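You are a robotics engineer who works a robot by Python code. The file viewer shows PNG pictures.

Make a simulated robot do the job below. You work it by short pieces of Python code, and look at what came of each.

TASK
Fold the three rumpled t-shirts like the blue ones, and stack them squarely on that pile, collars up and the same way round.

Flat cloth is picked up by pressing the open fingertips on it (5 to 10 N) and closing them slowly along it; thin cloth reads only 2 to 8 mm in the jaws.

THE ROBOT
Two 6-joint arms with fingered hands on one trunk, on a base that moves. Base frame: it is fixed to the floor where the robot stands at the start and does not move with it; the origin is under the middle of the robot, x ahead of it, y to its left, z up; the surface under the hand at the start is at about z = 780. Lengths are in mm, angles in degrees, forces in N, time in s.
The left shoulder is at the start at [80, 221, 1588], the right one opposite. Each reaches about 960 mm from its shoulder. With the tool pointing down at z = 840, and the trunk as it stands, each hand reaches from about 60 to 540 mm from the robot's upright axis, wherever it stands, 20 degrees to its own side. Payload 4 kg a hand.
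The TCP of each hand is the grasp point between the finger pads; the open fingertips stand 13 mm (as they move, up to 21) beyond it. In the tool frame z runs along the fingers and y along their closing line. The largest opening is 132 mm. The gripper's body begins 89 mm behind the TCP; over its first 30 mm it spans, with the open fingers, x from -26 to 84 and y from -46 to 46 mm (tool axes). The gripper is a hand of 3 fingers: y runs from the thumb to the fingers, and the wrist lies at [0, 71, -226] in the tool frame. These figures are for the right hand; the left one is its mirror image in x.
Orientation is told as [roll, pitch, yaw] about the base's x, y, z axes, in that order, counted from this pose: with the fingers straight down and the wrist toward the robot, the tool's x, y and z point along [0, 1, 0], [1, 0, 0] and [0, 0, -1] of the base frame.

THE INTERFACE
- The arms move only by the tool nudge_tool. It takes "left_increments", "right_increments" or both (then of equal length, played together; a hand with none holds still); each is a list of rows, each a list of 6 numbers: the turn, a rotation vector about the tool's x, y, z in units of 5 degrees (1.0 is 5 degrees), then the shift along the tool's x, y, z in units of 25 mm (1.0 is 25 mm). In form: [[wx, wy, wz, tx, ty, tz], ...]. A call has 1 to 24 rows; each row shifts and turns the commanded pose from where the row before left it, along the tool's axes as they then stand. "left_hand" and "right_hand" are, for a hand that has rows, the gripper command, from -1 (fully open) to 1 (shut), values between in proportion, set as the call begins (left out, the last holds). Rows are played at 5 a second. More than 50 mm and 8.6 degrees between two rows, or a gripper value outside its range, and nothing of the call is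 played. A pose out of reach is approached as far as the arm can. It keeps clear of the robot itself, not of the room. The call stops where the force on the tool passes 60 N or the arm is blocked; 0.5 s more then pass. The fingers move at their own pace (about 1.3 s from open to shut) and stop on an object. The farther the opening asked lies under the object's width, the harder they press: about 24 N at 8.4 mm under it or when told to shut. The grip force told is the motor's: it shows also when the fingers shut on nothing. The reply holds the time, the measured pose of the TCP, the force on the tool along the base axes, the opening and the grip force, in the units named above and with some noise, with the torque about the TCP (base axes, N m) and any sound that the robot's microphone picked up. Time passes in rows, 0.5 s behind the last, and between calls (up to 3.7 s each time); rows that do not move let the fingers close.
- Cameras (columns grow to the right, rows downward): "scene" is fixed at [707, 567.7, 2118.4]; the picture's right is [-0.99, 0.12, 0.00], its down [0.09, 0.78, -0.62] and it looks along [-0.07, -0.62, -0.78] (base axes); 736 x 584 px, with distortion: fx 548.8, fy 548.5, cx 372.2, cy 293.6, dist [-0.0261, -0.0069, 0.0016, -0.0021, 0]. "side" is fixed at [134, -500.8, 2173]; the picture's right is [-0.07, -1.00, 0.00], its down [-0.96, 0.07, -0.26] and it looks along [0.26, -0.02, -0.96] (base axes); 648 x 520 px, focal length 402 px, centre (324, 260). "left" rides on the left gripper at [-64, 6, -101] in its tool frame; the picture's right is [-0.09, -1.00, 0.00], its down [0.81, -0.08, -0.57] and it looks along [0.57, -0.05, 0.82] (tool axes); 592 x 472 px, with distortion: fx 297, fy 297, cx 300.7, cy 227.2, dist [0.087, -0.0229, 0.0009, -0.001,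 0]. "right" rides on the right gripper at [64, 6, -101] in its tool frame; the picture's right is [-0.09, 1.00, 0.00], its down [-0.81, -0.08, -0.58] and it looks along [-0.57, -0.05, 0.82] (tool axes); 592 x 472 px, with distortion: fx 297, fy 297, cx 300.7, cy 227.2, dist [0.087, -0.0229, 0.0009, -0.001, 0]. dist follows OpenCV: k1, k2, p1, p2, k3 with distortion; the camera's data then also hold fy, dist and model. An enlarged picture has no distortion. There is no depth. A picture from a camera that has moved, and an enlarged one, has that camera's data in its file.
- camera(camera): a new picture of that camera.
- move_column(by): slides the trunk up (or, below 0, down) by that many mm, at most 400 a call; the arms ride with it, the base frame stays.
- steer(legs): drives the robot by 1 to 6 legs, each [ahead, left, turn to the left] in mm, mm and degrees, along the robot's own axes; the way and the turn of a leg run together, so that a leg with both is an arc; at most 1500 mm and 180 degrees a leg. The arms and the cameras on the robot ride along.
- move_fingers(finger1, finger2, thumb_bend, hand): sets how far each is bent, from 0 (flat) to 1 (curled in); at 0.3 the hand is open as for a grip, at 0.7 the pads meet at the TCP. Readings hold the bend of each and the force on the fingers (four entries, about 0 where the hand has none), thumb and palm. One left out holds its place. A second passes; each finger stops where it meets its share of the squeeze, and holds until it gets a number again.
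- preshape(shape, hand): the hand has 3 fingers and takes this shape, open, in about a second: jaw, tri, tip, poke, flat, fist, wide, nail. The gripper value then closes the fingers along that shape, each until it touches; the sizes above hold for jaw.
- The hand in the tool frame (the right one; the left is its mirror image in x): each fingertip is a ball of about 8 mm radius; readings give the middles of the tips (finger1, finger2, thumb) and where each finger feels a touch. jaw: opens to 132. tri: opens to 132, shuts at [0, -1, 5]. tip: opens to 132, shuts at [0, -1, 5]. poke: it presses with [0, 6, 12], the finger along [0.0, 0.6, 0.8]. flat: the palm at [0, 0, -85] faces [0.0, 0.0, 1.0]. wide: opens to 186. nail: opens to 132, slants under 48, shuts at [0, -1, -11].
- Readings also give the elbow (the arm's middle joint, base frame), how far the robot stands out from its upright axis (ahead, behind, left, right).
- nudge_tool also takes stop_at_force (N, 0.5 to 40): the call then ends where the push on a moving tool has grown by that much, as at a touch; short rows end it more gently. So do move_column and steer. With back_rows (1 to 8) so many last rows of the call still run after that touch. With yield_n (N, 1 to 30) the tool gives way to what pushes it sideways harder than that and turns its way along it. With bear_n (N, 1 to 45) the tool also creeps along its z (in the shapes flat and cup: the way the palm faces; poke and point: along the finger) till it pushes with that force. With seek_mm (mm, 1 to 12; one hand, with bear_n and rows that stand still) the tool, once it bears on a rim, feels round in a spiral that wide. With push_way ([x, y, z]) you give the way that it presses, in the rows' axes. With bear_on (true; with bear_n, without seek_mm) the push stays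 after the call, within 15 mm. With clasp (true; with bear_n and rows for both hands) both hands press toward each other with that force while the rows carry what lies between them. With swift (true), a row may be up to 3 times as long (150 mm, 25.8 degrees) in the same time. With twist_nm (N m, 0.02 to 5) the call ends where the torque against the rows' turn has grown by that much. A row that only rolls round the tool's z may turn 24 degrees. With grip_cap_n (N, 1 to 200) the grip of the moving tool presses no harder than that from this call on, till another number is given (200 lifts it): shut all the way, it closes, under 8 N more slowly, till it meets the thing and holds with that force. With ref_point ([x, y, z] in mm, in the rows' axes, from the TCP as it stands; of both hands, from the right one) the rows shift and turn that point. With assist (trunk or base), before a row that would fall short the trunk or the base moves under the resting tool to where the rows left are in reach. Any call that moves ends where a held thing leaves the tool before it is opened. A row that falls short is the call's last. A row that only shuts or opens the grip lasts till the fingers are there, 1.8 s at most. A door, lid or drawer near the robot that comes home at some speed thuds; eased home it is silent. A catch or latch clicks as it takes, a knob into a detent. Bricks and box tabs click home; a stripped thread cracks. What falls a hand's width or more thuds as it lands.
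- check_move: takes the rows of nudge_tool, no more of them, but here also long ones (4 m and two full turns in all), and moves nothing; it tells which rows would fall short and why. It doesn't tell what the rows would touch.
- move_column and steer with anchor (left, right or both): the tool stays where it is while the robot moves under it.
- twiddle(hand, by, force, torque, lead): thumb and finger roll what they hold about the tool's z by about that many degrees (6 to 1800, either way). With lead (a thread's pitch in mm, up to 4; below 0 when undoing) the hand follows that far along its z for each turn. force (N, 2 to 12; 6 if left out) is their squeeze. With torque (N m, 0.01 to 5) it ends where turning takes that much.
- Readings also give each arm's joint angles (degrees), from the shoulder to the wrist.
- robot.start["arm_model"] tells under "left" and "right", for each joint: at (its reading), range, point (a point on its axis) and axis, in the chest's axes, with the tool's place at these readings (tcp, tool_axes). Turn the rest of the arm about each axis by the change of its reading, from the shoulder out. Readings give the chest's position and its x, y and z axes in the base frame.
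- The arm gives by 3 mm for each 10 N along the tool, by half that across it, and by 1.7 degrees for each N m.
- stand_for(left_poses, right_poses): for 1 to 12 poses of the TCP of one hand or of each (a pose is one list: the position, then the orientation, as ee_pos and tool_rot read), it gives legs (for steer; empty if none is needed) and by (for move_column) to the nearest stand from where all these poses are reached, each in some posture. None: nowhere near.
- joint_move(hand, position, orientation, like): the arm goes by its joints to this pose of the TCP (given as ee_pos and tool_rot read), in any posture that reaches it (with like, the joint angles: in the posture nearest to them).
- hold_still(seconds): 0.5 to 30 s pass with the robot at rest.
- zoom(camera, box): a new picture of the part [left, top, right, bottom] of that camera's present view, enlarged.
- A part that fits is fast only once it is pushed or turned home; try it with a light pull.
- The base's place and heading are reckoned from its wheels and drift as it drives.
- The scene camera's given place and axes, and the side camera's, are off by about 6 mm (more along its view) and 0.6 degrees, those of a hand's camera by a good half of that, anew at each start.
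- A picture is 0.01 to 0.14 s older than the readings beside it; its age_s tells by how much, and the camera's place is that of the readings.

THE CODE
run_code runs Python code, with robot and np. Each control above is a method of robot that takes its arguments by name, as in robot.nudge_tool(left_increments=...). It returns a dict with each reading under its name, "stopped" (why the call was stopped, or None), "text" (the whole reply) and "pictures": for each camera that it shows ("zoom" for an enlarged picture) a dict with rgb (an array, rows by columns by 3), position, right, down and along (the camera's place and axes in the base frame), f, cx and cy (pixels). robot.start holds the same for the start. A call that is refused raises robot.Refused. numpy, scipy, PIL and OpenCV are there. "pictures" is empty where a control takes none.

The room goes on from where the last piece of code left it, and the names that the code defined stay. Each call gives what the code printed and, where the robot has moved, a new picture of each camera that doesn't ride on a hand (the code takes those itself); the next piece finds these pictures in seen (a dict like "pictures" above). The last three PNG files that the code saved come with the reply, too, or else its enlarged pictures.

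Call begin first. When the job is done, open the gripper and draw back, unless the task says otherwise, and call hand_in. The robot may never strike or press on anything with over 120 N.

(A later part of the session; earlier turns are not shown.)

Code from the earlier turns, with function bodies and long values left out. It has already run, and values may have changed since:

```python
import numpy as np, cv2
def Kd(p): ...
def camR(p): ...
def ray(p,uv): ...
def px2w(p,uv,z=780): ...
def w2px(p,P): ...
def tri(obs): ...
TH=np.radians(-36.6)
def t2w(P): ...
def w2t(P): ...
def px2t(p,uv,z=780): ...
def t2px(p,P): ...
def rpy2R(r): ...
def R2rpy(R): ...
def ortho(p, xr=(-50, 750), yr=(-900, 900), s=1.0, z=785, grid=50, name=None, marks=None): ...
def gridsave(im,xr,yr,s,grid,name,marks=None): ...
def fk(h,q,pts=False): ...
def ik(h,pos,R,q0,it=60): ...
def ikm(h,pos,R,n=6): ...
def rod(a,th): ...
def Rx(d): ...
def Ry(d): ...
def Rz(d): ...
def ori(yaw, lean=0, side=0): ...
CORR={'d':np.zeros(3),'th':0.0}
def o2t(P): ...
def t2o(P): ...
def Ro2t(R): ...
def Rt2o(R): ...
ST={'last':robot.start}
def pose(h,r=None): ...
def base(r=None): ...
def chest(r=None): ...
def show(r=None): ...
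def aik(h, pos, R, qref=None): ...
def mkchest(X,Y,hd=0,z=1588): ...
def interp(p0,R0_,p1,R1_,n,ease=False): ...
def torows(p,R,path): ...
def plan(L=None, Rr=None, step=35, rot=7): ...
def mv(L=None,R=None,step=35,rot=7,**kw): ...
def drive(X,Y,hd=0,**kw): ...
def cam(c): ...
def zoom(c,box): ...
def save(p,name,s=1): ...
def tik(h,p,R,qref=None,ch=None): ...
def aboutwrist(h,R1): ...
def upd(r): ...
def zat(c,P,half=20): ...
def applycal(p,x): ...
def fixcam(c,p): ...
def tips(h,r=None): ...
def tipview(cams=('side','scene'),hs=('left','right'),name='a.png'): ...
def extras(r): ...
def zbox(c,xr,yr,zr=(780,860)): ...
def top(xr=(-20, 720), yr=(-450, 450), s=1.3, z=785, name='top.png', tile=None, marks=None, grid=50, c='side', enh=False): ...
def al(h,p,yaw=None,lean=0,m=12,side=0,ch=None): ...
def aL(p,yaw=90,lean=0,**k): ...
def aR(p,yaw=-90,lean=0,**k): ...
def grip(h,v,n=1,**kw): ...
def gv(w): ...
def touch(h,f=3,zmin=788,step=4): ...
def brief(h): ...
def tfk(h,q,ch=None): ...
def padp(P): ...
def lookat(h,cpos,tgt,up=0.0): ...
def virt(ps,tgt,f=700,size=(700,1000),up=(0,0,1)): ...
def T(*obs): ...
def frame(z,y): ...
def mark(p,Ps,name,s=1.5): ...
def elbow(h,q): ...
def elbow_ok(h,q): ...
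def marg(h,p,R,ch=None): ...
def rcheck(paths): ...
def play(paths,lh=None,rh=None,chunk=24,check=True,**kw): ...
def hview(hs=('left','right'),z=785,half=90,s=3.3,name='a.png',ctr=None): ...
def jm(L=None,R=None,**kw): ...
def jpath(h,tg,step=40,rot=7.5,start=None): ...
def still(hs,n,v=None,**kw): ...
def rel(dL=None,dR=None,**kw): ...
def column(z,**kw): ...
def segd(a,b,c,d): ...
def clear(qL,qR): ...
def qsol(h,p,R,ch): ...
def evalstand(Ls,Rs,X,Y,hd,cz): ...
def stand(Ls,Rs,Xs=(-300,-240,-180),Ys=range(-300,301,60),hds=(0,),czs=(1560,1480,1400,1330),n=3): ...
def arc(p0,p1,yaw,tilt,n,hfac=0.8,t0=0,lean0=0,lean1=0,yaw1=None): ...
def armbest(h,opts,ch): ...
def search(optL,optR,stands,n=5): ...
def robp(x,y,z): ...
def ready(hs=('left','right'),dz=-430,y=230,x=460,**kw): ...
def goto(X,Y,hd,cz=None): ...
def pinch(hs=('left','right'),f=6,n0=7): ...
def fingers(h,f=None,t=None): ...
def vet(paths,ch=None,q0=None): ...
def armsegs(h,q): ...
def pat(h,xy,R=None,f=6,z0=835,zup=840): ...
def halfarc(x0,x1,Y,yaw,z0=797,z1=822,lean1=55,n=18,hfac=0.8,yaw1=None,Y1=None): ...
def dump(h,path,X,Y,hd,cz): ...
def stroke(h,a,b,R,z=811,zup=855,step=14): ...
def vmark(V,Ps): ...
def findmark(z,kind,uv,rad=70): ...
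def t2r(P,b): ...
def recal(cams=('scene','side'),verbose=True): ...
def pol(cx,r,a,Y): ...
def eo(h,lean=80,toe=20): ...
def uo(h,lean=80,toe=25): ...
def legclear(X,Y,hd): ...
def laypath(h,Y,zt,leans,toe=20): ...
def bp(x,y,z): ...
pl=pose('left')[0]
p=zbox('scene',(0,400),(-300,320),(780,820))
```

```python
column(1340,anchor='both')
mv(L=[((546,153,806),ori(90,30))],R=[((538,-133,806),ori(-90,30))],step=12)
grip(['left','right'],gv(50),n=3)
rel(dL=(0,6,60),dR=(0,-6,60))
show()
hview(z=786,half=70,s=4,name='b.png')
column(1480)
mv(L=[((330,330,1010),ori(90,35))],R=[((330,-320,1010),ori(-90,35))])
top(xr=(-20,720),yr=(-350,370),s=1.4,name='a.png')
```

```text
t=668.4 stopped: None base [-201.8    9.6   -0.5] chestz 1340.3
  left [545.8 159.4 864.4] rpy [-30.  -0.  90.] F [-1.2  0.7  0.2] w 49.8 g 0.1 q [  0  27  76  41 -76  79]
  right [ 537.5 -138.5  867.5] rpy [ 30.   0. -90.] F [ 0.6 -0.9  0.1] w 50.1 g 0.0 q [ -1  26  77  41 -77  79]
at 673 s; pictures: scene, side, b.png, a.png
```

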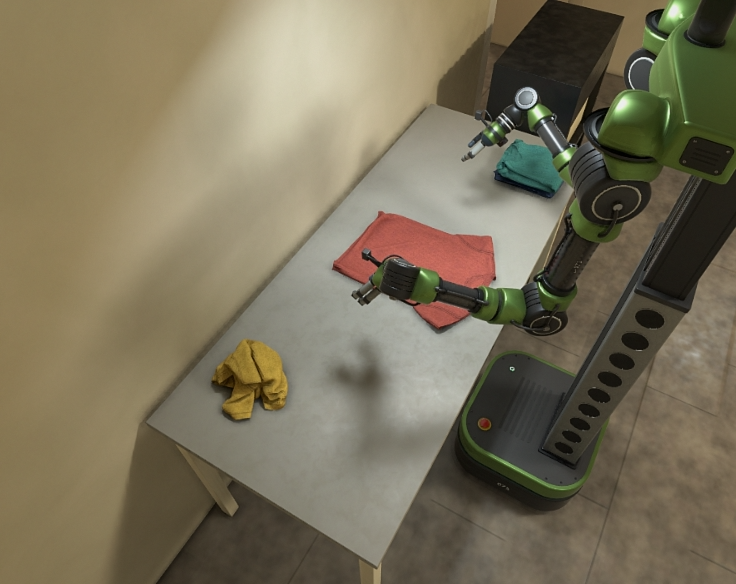

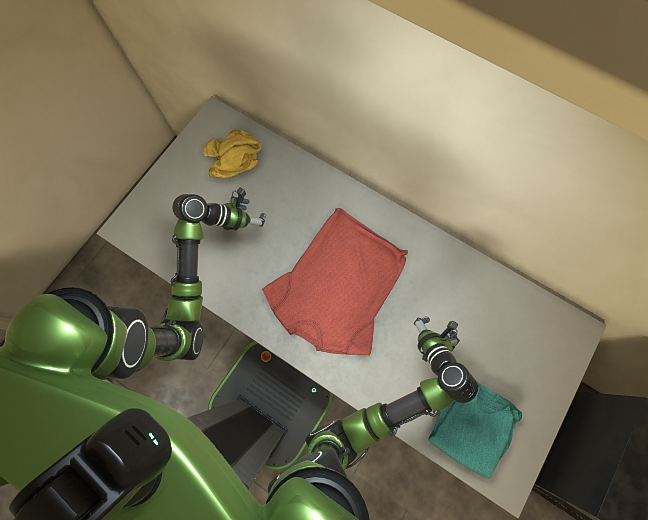

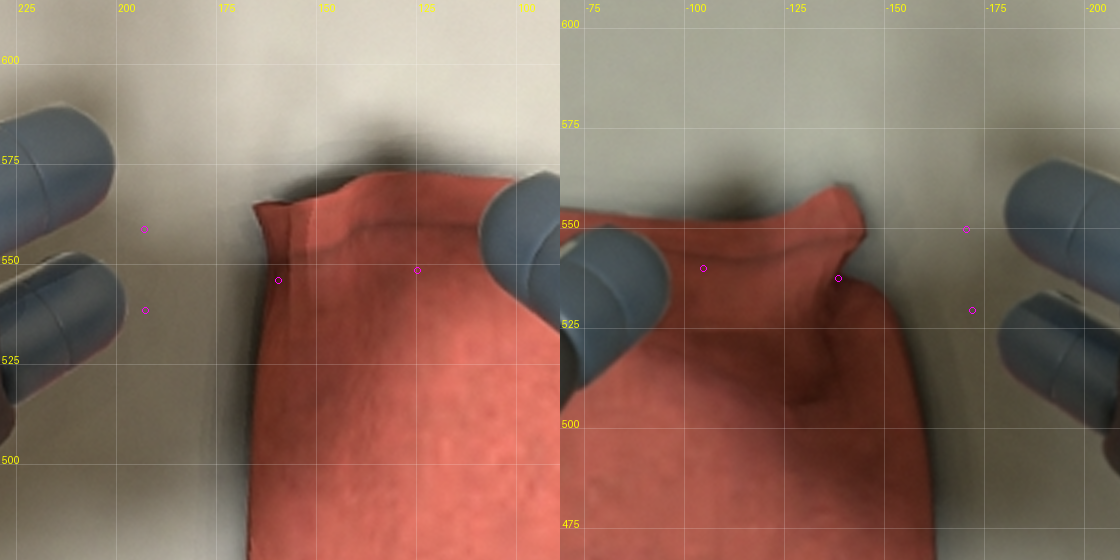

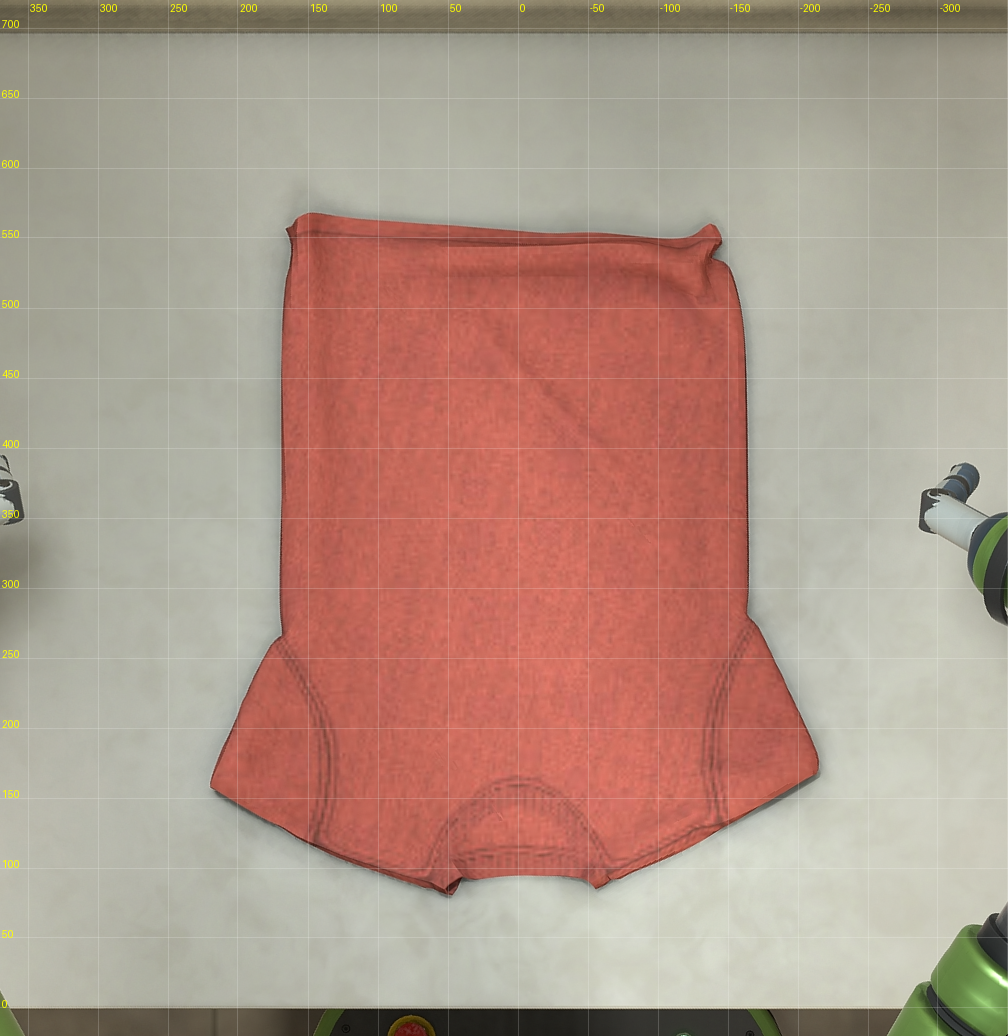

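```python
recal()
top(xr=(470,600),yr=(-190,200),s=3,name='a.png',grid=20,enh=True)
p=zbox('scene',(470,590),(-170,60),(780,800)); save(p,'b.png',1.5)
p=zbox('scene',(100,290),(120,240),(780,800)); save(p,'c.png',1.5)
```

```text
recal ['red', 'led'] [-1.27 -0.89  0.44]
at 673 s; pictures: a.png, b.png, c.png
```

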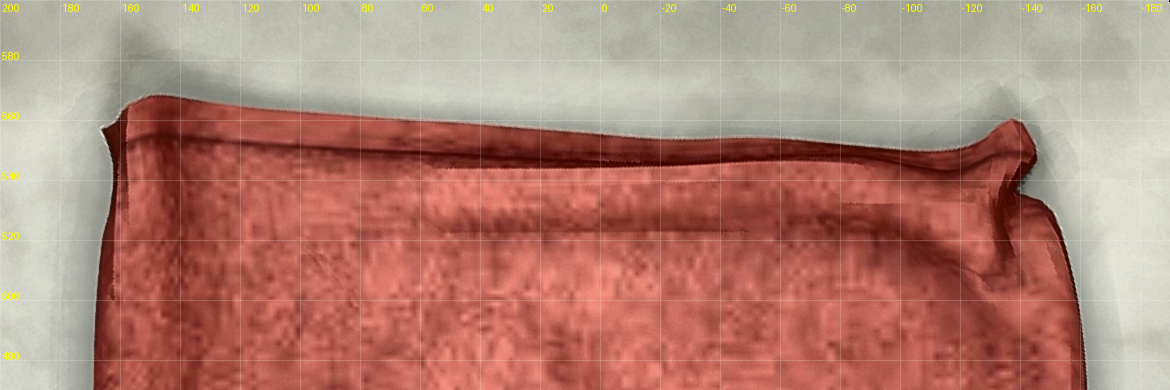

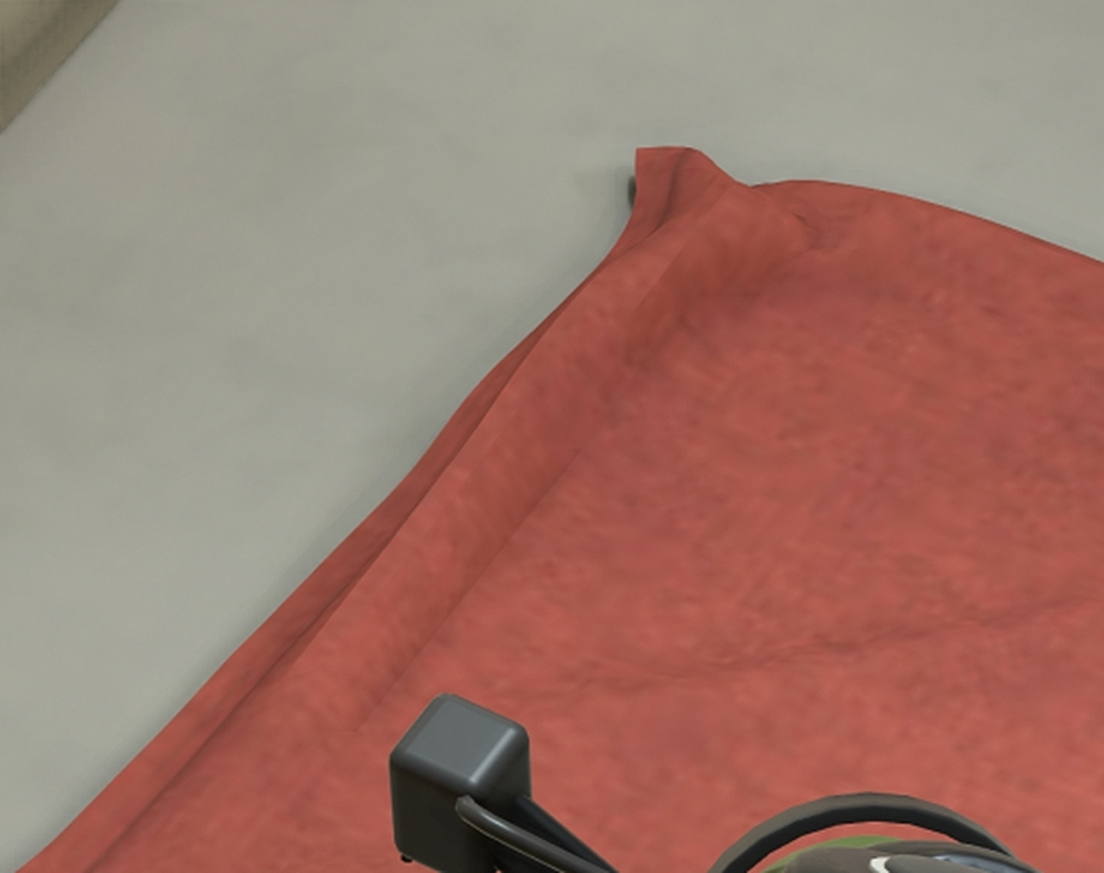

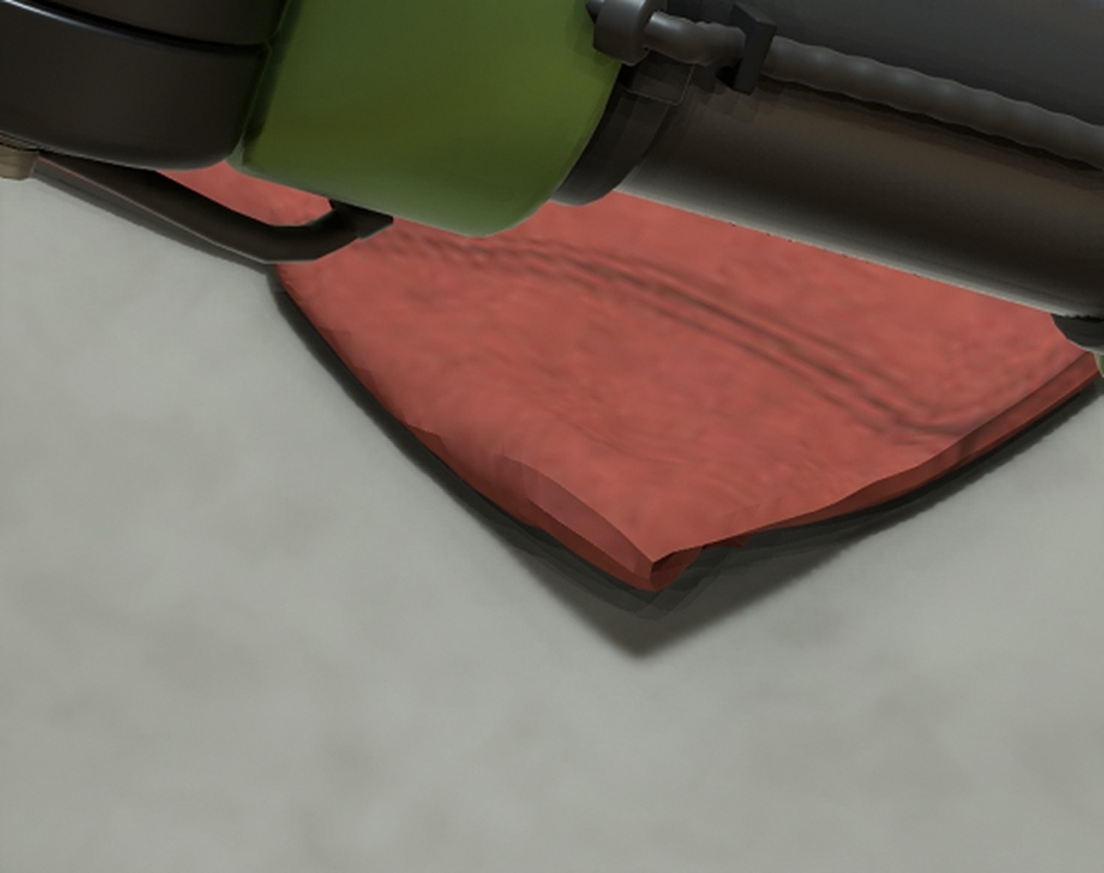

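```python
column(1350)
RL=ori(90,15,-25); RS=ori(-90,38)
print(evalstand([((440,60,800),RL)],[((495,-105,805),RS),((590,-105,805),RS)],*base()[:3],1350))
jm(L=((440,60,850),RL),R=((495,-105,855),RS),lh=1,rh=gv(60))
mv(L=[((440,60,812),RL)])
touch('left',7,zmin=790); brief('left')
stroke('right',(495,-105),(590,-108),RS,z=805)
show()
mv(R=[((480,-260,900),RS)])
top(xr=(400,620),yr=(-200,200),s=2.8,name='a.png',grid=20,enh=True)
```

```text
(np.float64(32.73334524141953), np.float64(121.48049076874787))
    left t 680.9 [441.3  61.2 794.6] F [-0.4 -0.2  1.3] w 0.2 g 23.8 [0.0, 0.0, 0.0, 0.1, 0.0, 0.1]
t=685.4 stopped: None base [-2.031e+02  8.700e+00 -1.000e-01] chestz 1350.2
  left [440.9  60.8 795.4] rpy [-16.  24.  83.] F [-0.2 -0.3  1.4] w 0.2 g 23.8 q [ -1  22  66  66 -82  75]
  right [ 599.5 -106.6  827.9] rpy [ 38.   0. -90.] F [-0.7 -0.5  0.1] w 59.8 g 0.1 q [ -3  34  54  47 -58  64]
at 690 s; pictures: scene, side, a.png
```

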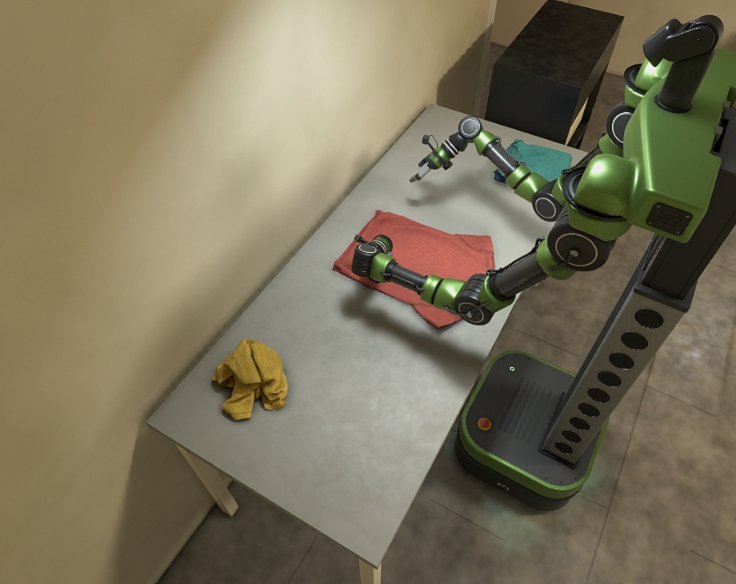

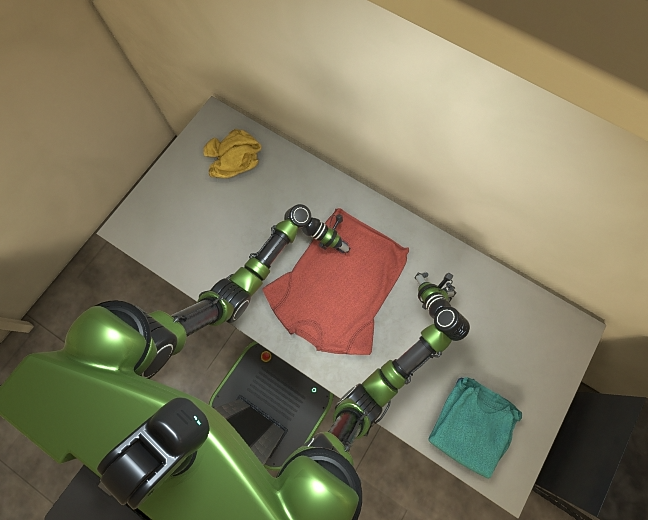

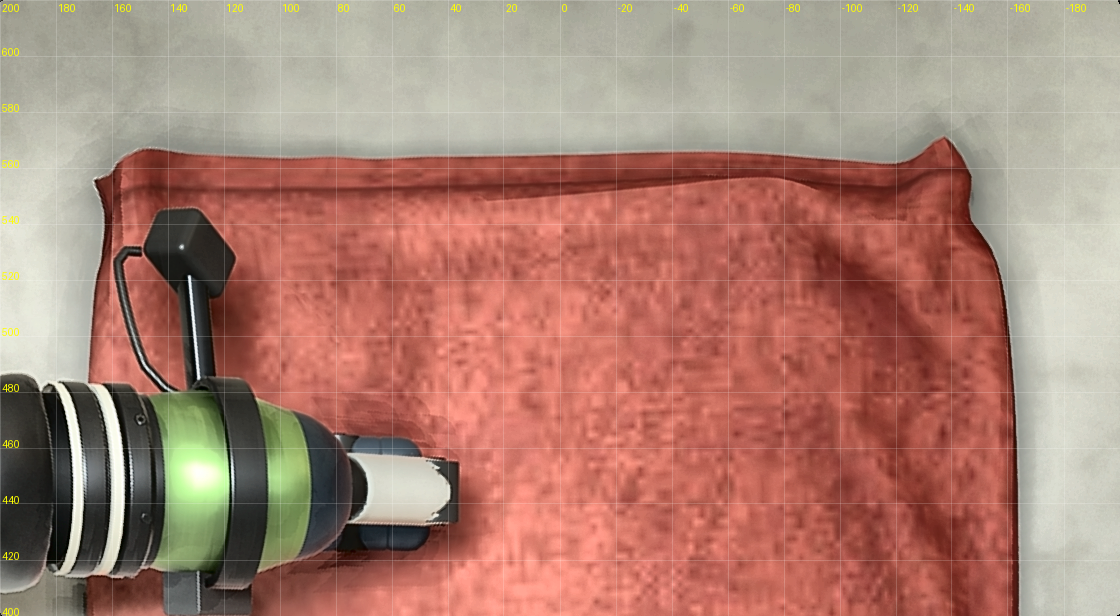

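```python
p=zbox('scene',(490,590),(-170,20),(780,800)); save(p,'b.png',1.5)
p=cam('right'); save(p,'c.png',1.5)
```

```text
at 693 s; pictures: b.png, c.png
```

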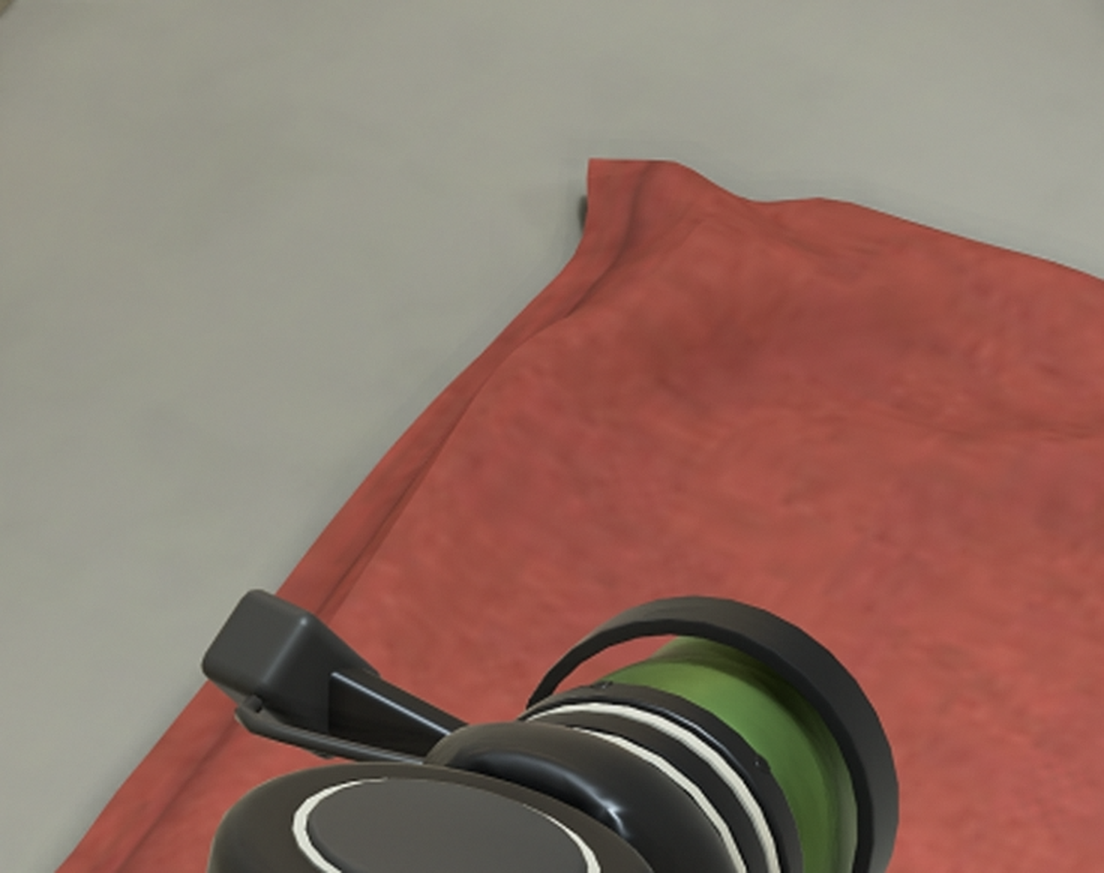

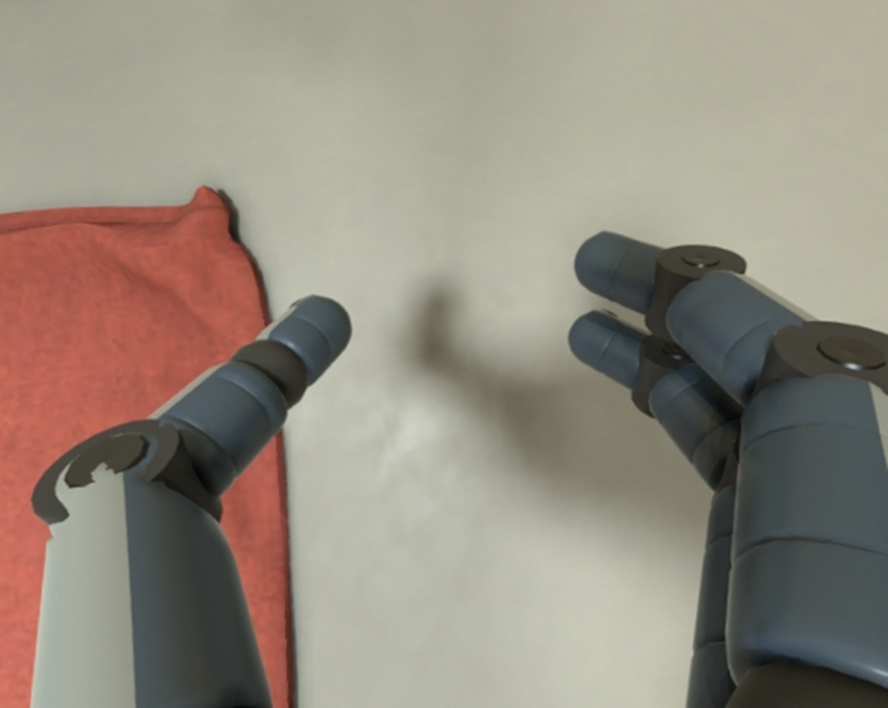

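```python
mv(L=[((430,80,900),None)],lh=gv(30),rh=gv(30))
mv(L=[((380,220,930),ori(90,25))],R=[((330,-160,930),ori(-90,25))])
column(1480)
goto(-160,225,-40)
recal()
pL0=(545,150,797); pR0=(170,203,800)
AL=arc(pL0,(548,66,812),90,32,12,hfac=1.3,lean1=15); AR=arc(pR0,(168,16,815),-105,32,12,hfac=0.95,lean1=18)
print(evalstand(AL,AR,*base()[:3],1480))
jm(L=((545,150,860),ori(90)),R=((170,203,860),ori(-105)))
mv(L=[((545,150,828),ori(90))],R=[((170,203,830),ori(-105))])
show()
hview(z=788,half=70,s=4,name='a.png')
```

```text
recal ['red', 'led'] [-7.68  3.54  0.76]
(np.float64(14.64259595922097), np.float64(105.97381285101156))
t=709.4 stopped: None base [-164.1  228.   -38.8] chestz 1479.8
  left [546.4 150.2 829.3] rpy [ 0. -0. 90.] F [0.7 0.5 1.4] w 29.4 g 0.1 q [ 24  26  53  41 -72  94]
  right [170.9 203.2 830. ] rpy [  -0.   -0. -105.] F [-0.1 -0.2  0. ] w 59.8 g 0.1 q [-56   5  82  36 -68 115]
at 709 s; pictures: scene, side, a.png
```

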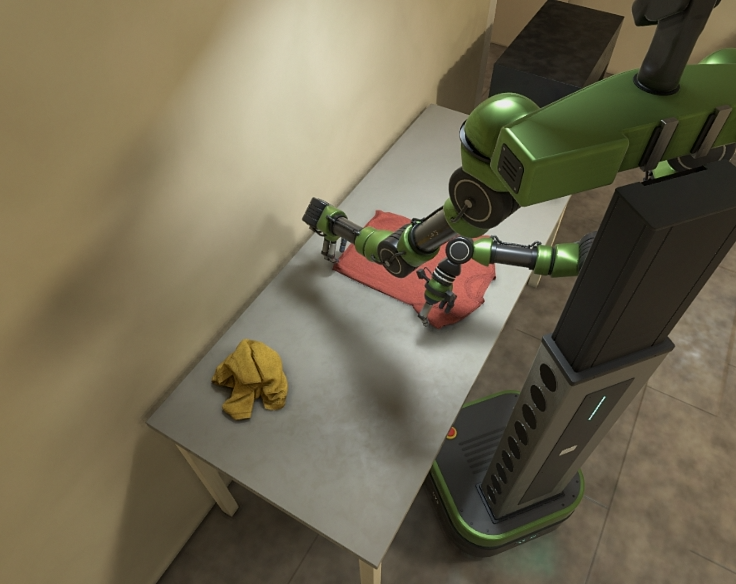

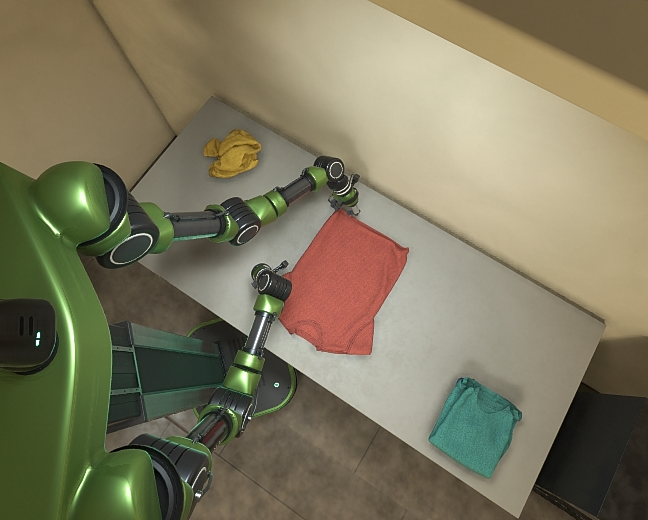

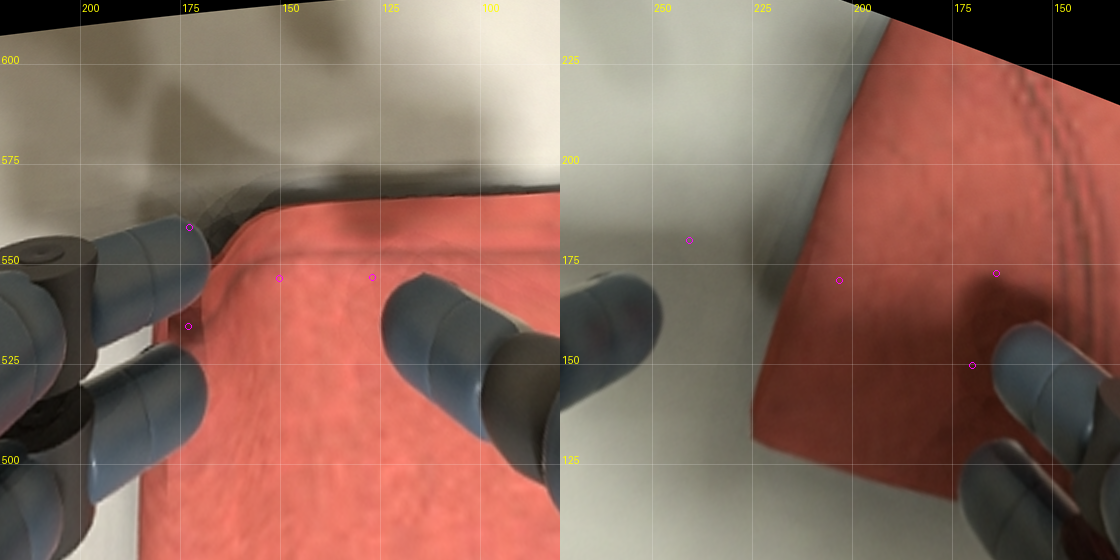

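```python
recal()
tipview(name='b.png')
top(xr=(40,620),yr=(-240,280),s=1.8,name='a.png')
```

```text
recal ['red', 'led'] [-0.5  -0.34  0.34]
at 709 s; pictures: b.png, a.png
```

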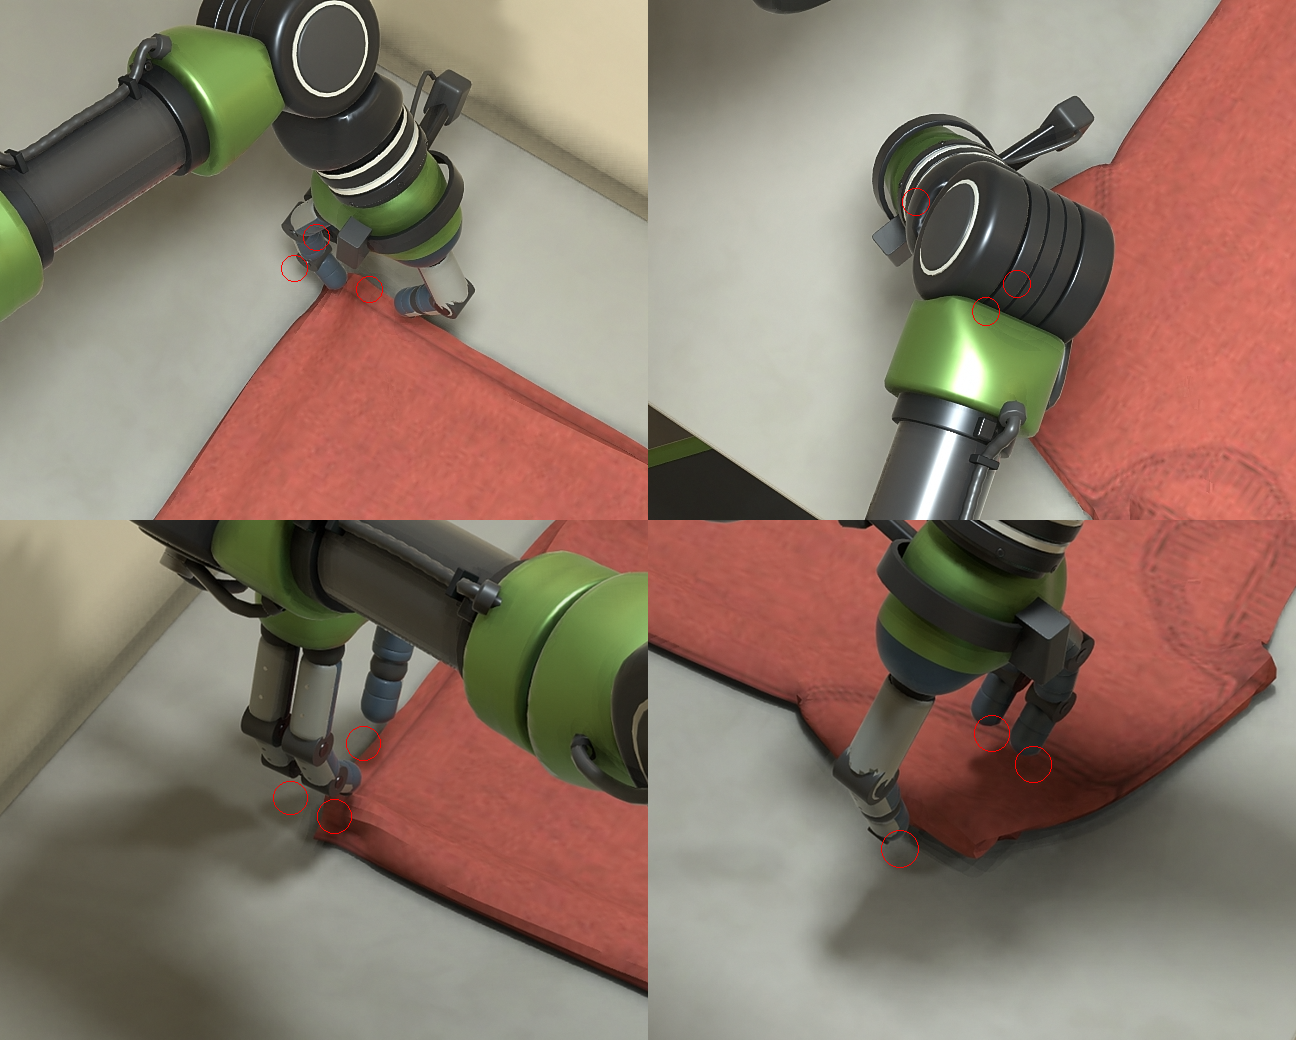

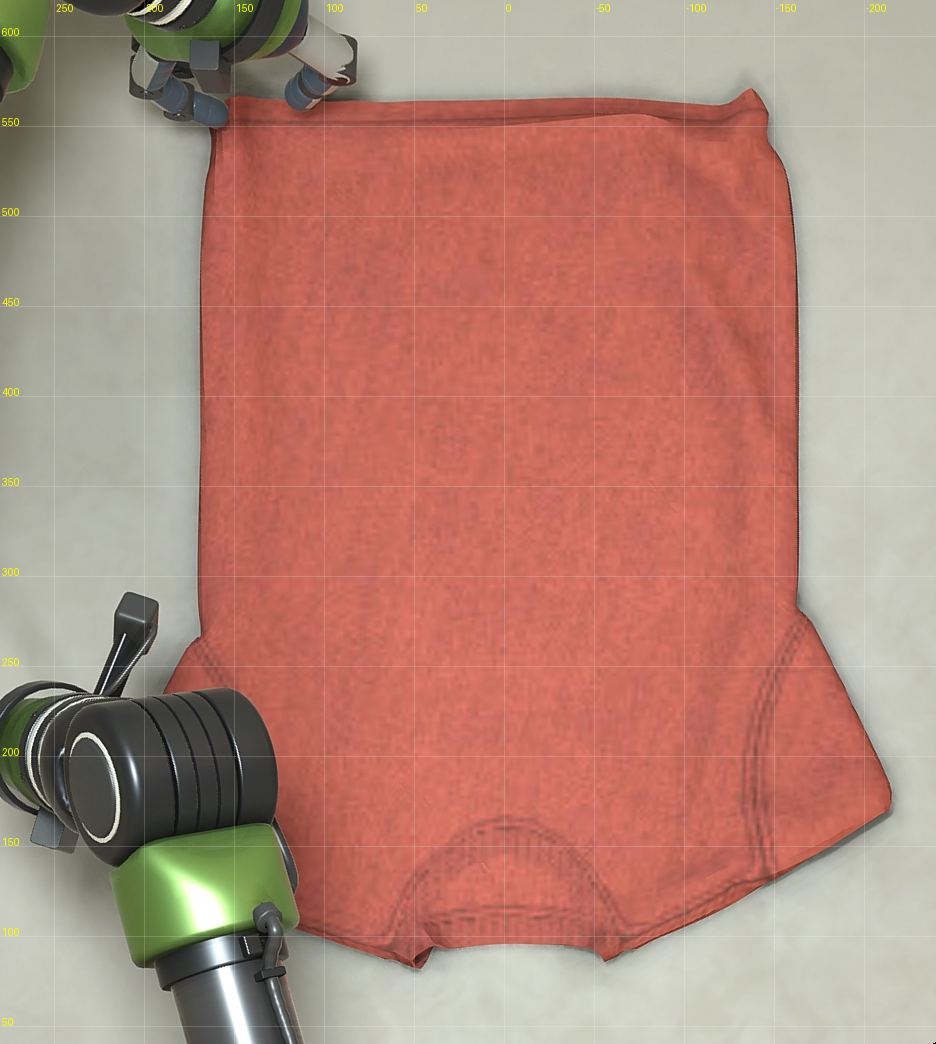

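```python
def setbase(x):
    rb=ST['last']['robot x, y, heading']
    CORR['th']=x[2]-(rb[2]-np.degrees(TH)); d=np.array([x[0],x[1],0])-Rz(CORR['th'])@w2t([rb[0],rb[1],0]); d[2]=0; CORR['d']=d
print(base())
setbase((-156.5,227,-40.3)); print(base())
show()
tipview(name='b.png')
hview(z=788,half=70,s=4,name='a.png')
```

```text
[-164.62280823  227.62576157  -38.46597917]
[-156.5  227.   -40.3]
t=709.4 stopped: None base [-156.5  227.   -40.3] chestz 1479.8
  left [551.7 130.8 829.3] rpy [ 0. -0. 89.] F [0.7 0.5 1.4] w 29.4 g 0.1 q [ 24  26  53  41 -72  94]
  right [177.8 193.5 830. ] rpy [  -1.   -0. -107.] F [-0.1 -0.2  0. ] w 59.8 g 0.1 q [-56   5  82  36 -68 115]
at 709 s; pictures: b.png, a.png
```

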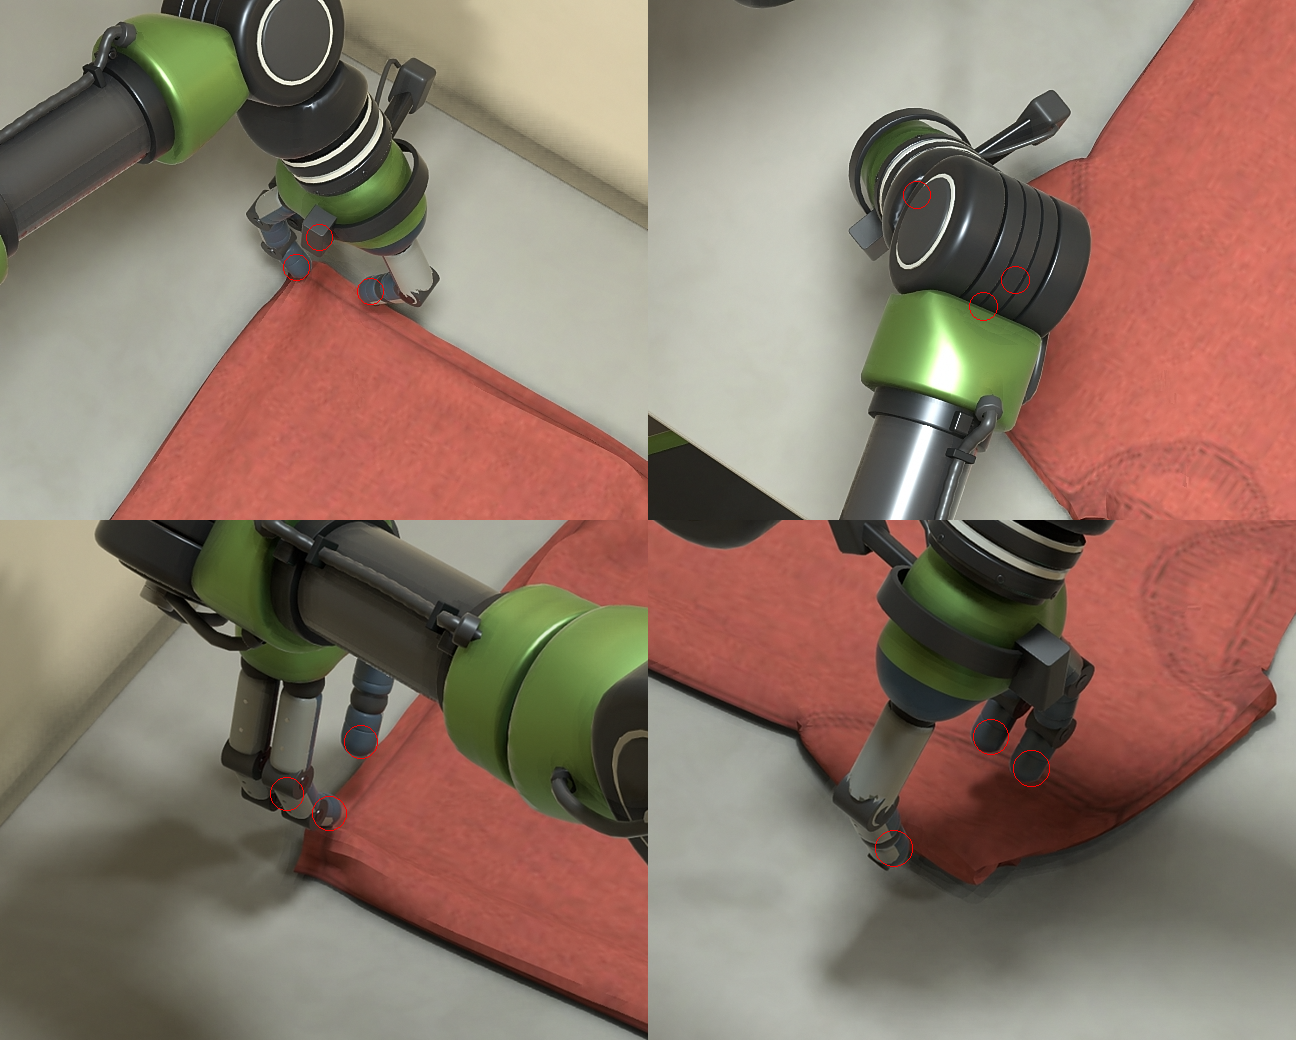

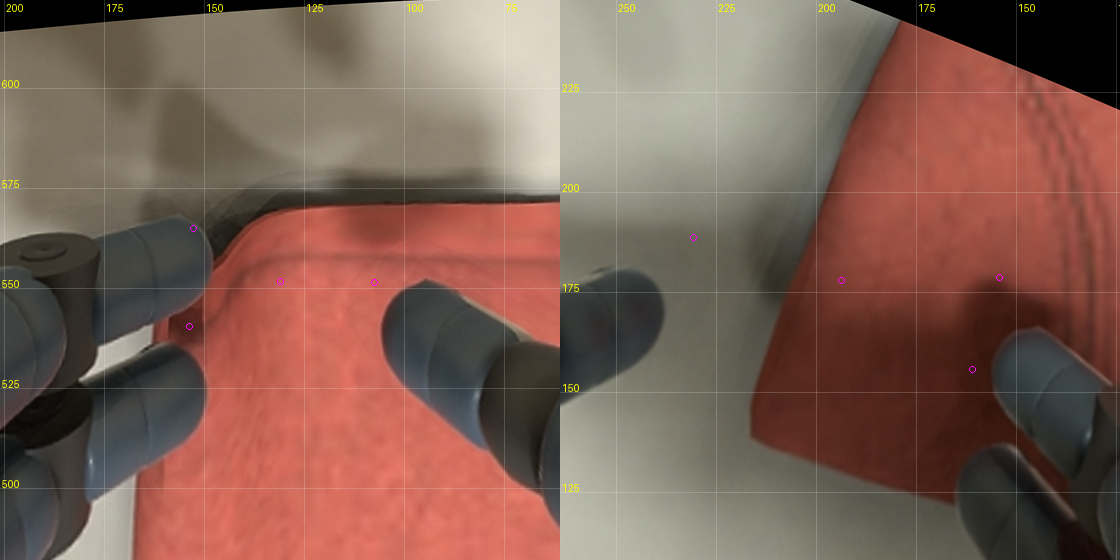

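```python
H=Rz(-40)
mv(L=[((500,160,900),None),((380,60,960),H@ori(90,30))],R=[((178,193,900),None),((130,-170,960),H@ori(-90,30))])
goto(-420,0,0)
column(1380)
recal()
def hook(h,lean=55,roll=14):
    s=1 if h=='left' else -1
    R=ori(90*s,lean)
    # roll about tool z so the thumb is lowest
    for a in(roll,-roll):
        R2=R@Rz(a)
        if R2[2,1]>0: return R2
for h in('left','right'): print(hook(h).round(2))
s=1
print(evalstand([((60,235,830),hook('left')),((190,330,803),hook('left'))],[((60,-230,830),hook('right')),((190,-330,803),hook('right'))],*base()[:3],1380))
jm(L=((70,230,850),hook('left')),R=((80,-225,850),hook('right')),lh=gv(90),rh=gv(90))
show(); print(tips('left').round(),tips('right').round())
a=cam('left'); b=cam('right'); save({'rgb':np.hstack([a['rgb'],b['rgb']])},'a.png',1.3)
```

```text
recal ['red', 'led'] [-1.71  0.49  0.46]
[[-0.56  0.14  0.82]
 [ 0.24  0.97  0.  ]
 [-0.79  0.2  -0.57]]
[[ 0.56  0.14  0.82]
 [ 0.24 -0.97  0.  ]
 [ 0.79  0.2  -0.57]]
(-1, 0)
t=721.0 stopped: None base [-4.195e+02  3.000e+00  4.000e-01] chestz 1381.0
  left [ 70.7 231.4 848.2] rpy [-54. -11.  82.] F [ 0.2 -0.1 -0.1] w 91.3 g 0.1 q [ 17 -21 113  53 -72  31]
  right [  80.5 -223.7  849.9] rpy [ 54. -12. -82.] F [ 0.1 -0.4 -0.2] w 90.4 g 0.0 q [ 18 -19 112  52 -73  31]
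[[ 89. 280. 865.]
 [ 75. 285. 845.]
 [ 68. 178. 835.]] [[ 100. -271.  867.]
 [  85. -278.  848.]
 [  76. -171.  837.]]
at 721 s; pictures: scene, side, a.png
```

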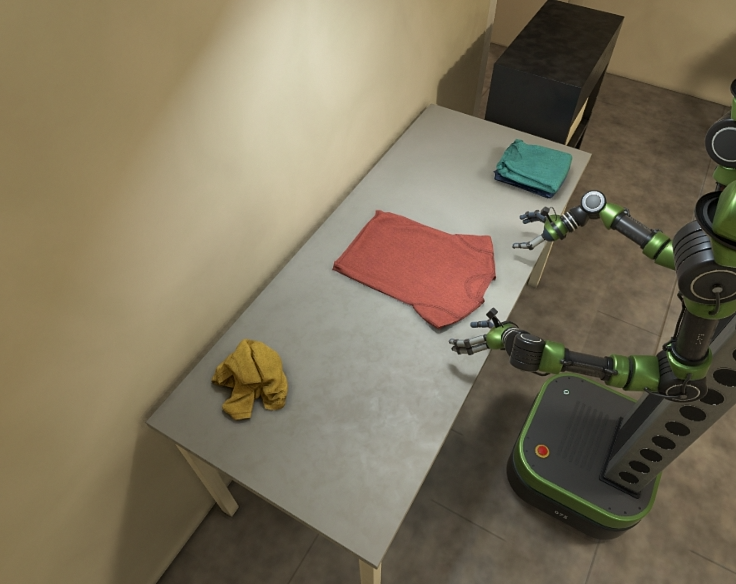

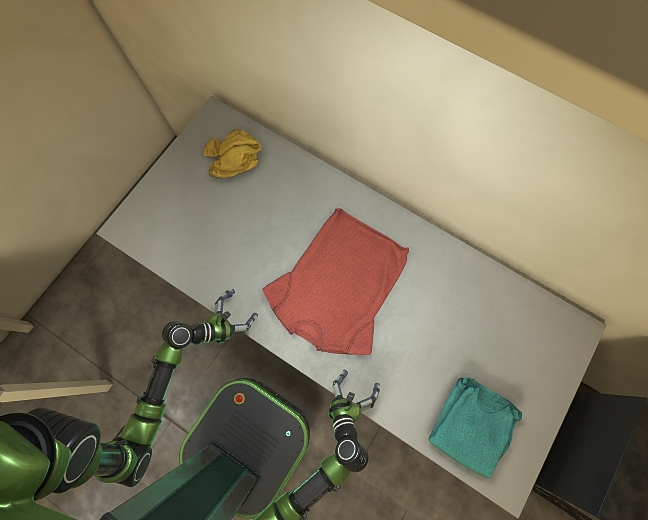

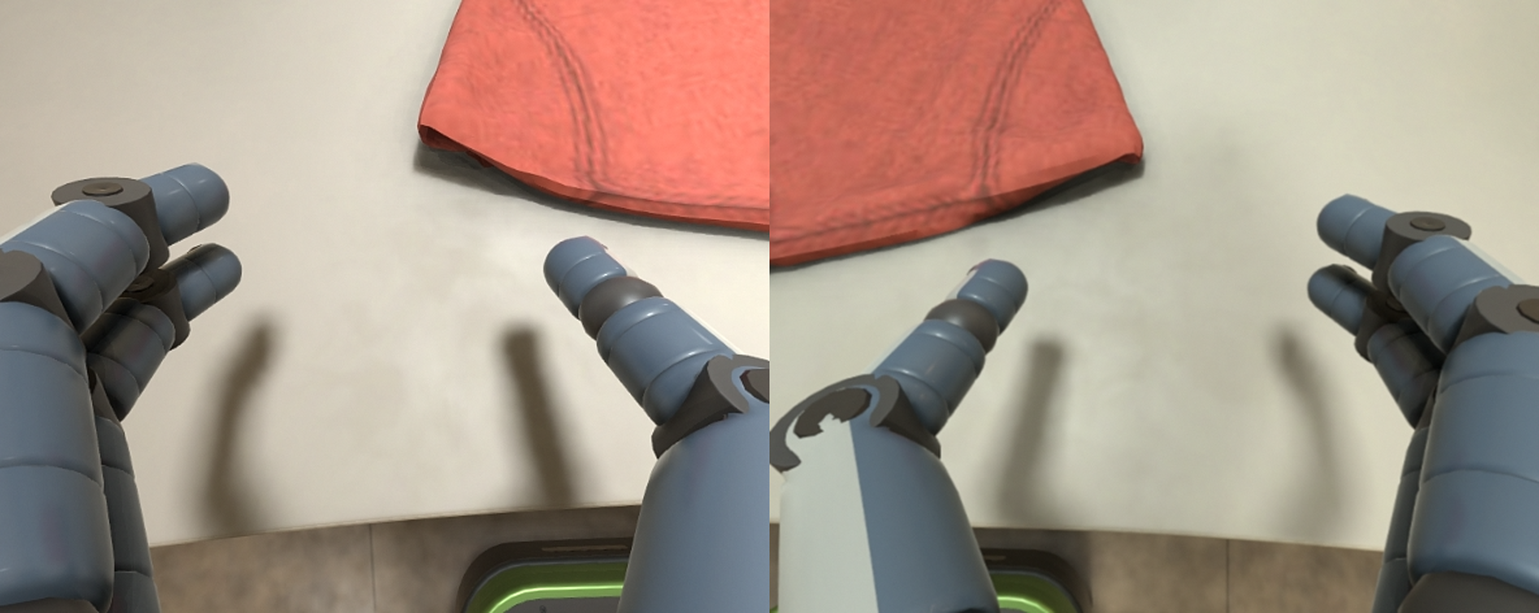

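```python
zl=zoom('left',[300,60,470,195]); zr=zoom('right',[140,70,310,205])
save(np.hstack([zl['rgb'],zr['rgb']]),'a.png',1.3)
zs1=zbox('side',(100,200),(130,240),(780,800)); zs2=zbox('side',(110,210),(-235,-125),(780,800))
save(np.hstack([zs1['rgb'],zs2['rgb']]),'b.png',1)
```

```text
at 721 s; pictures: a.png, b.png
```

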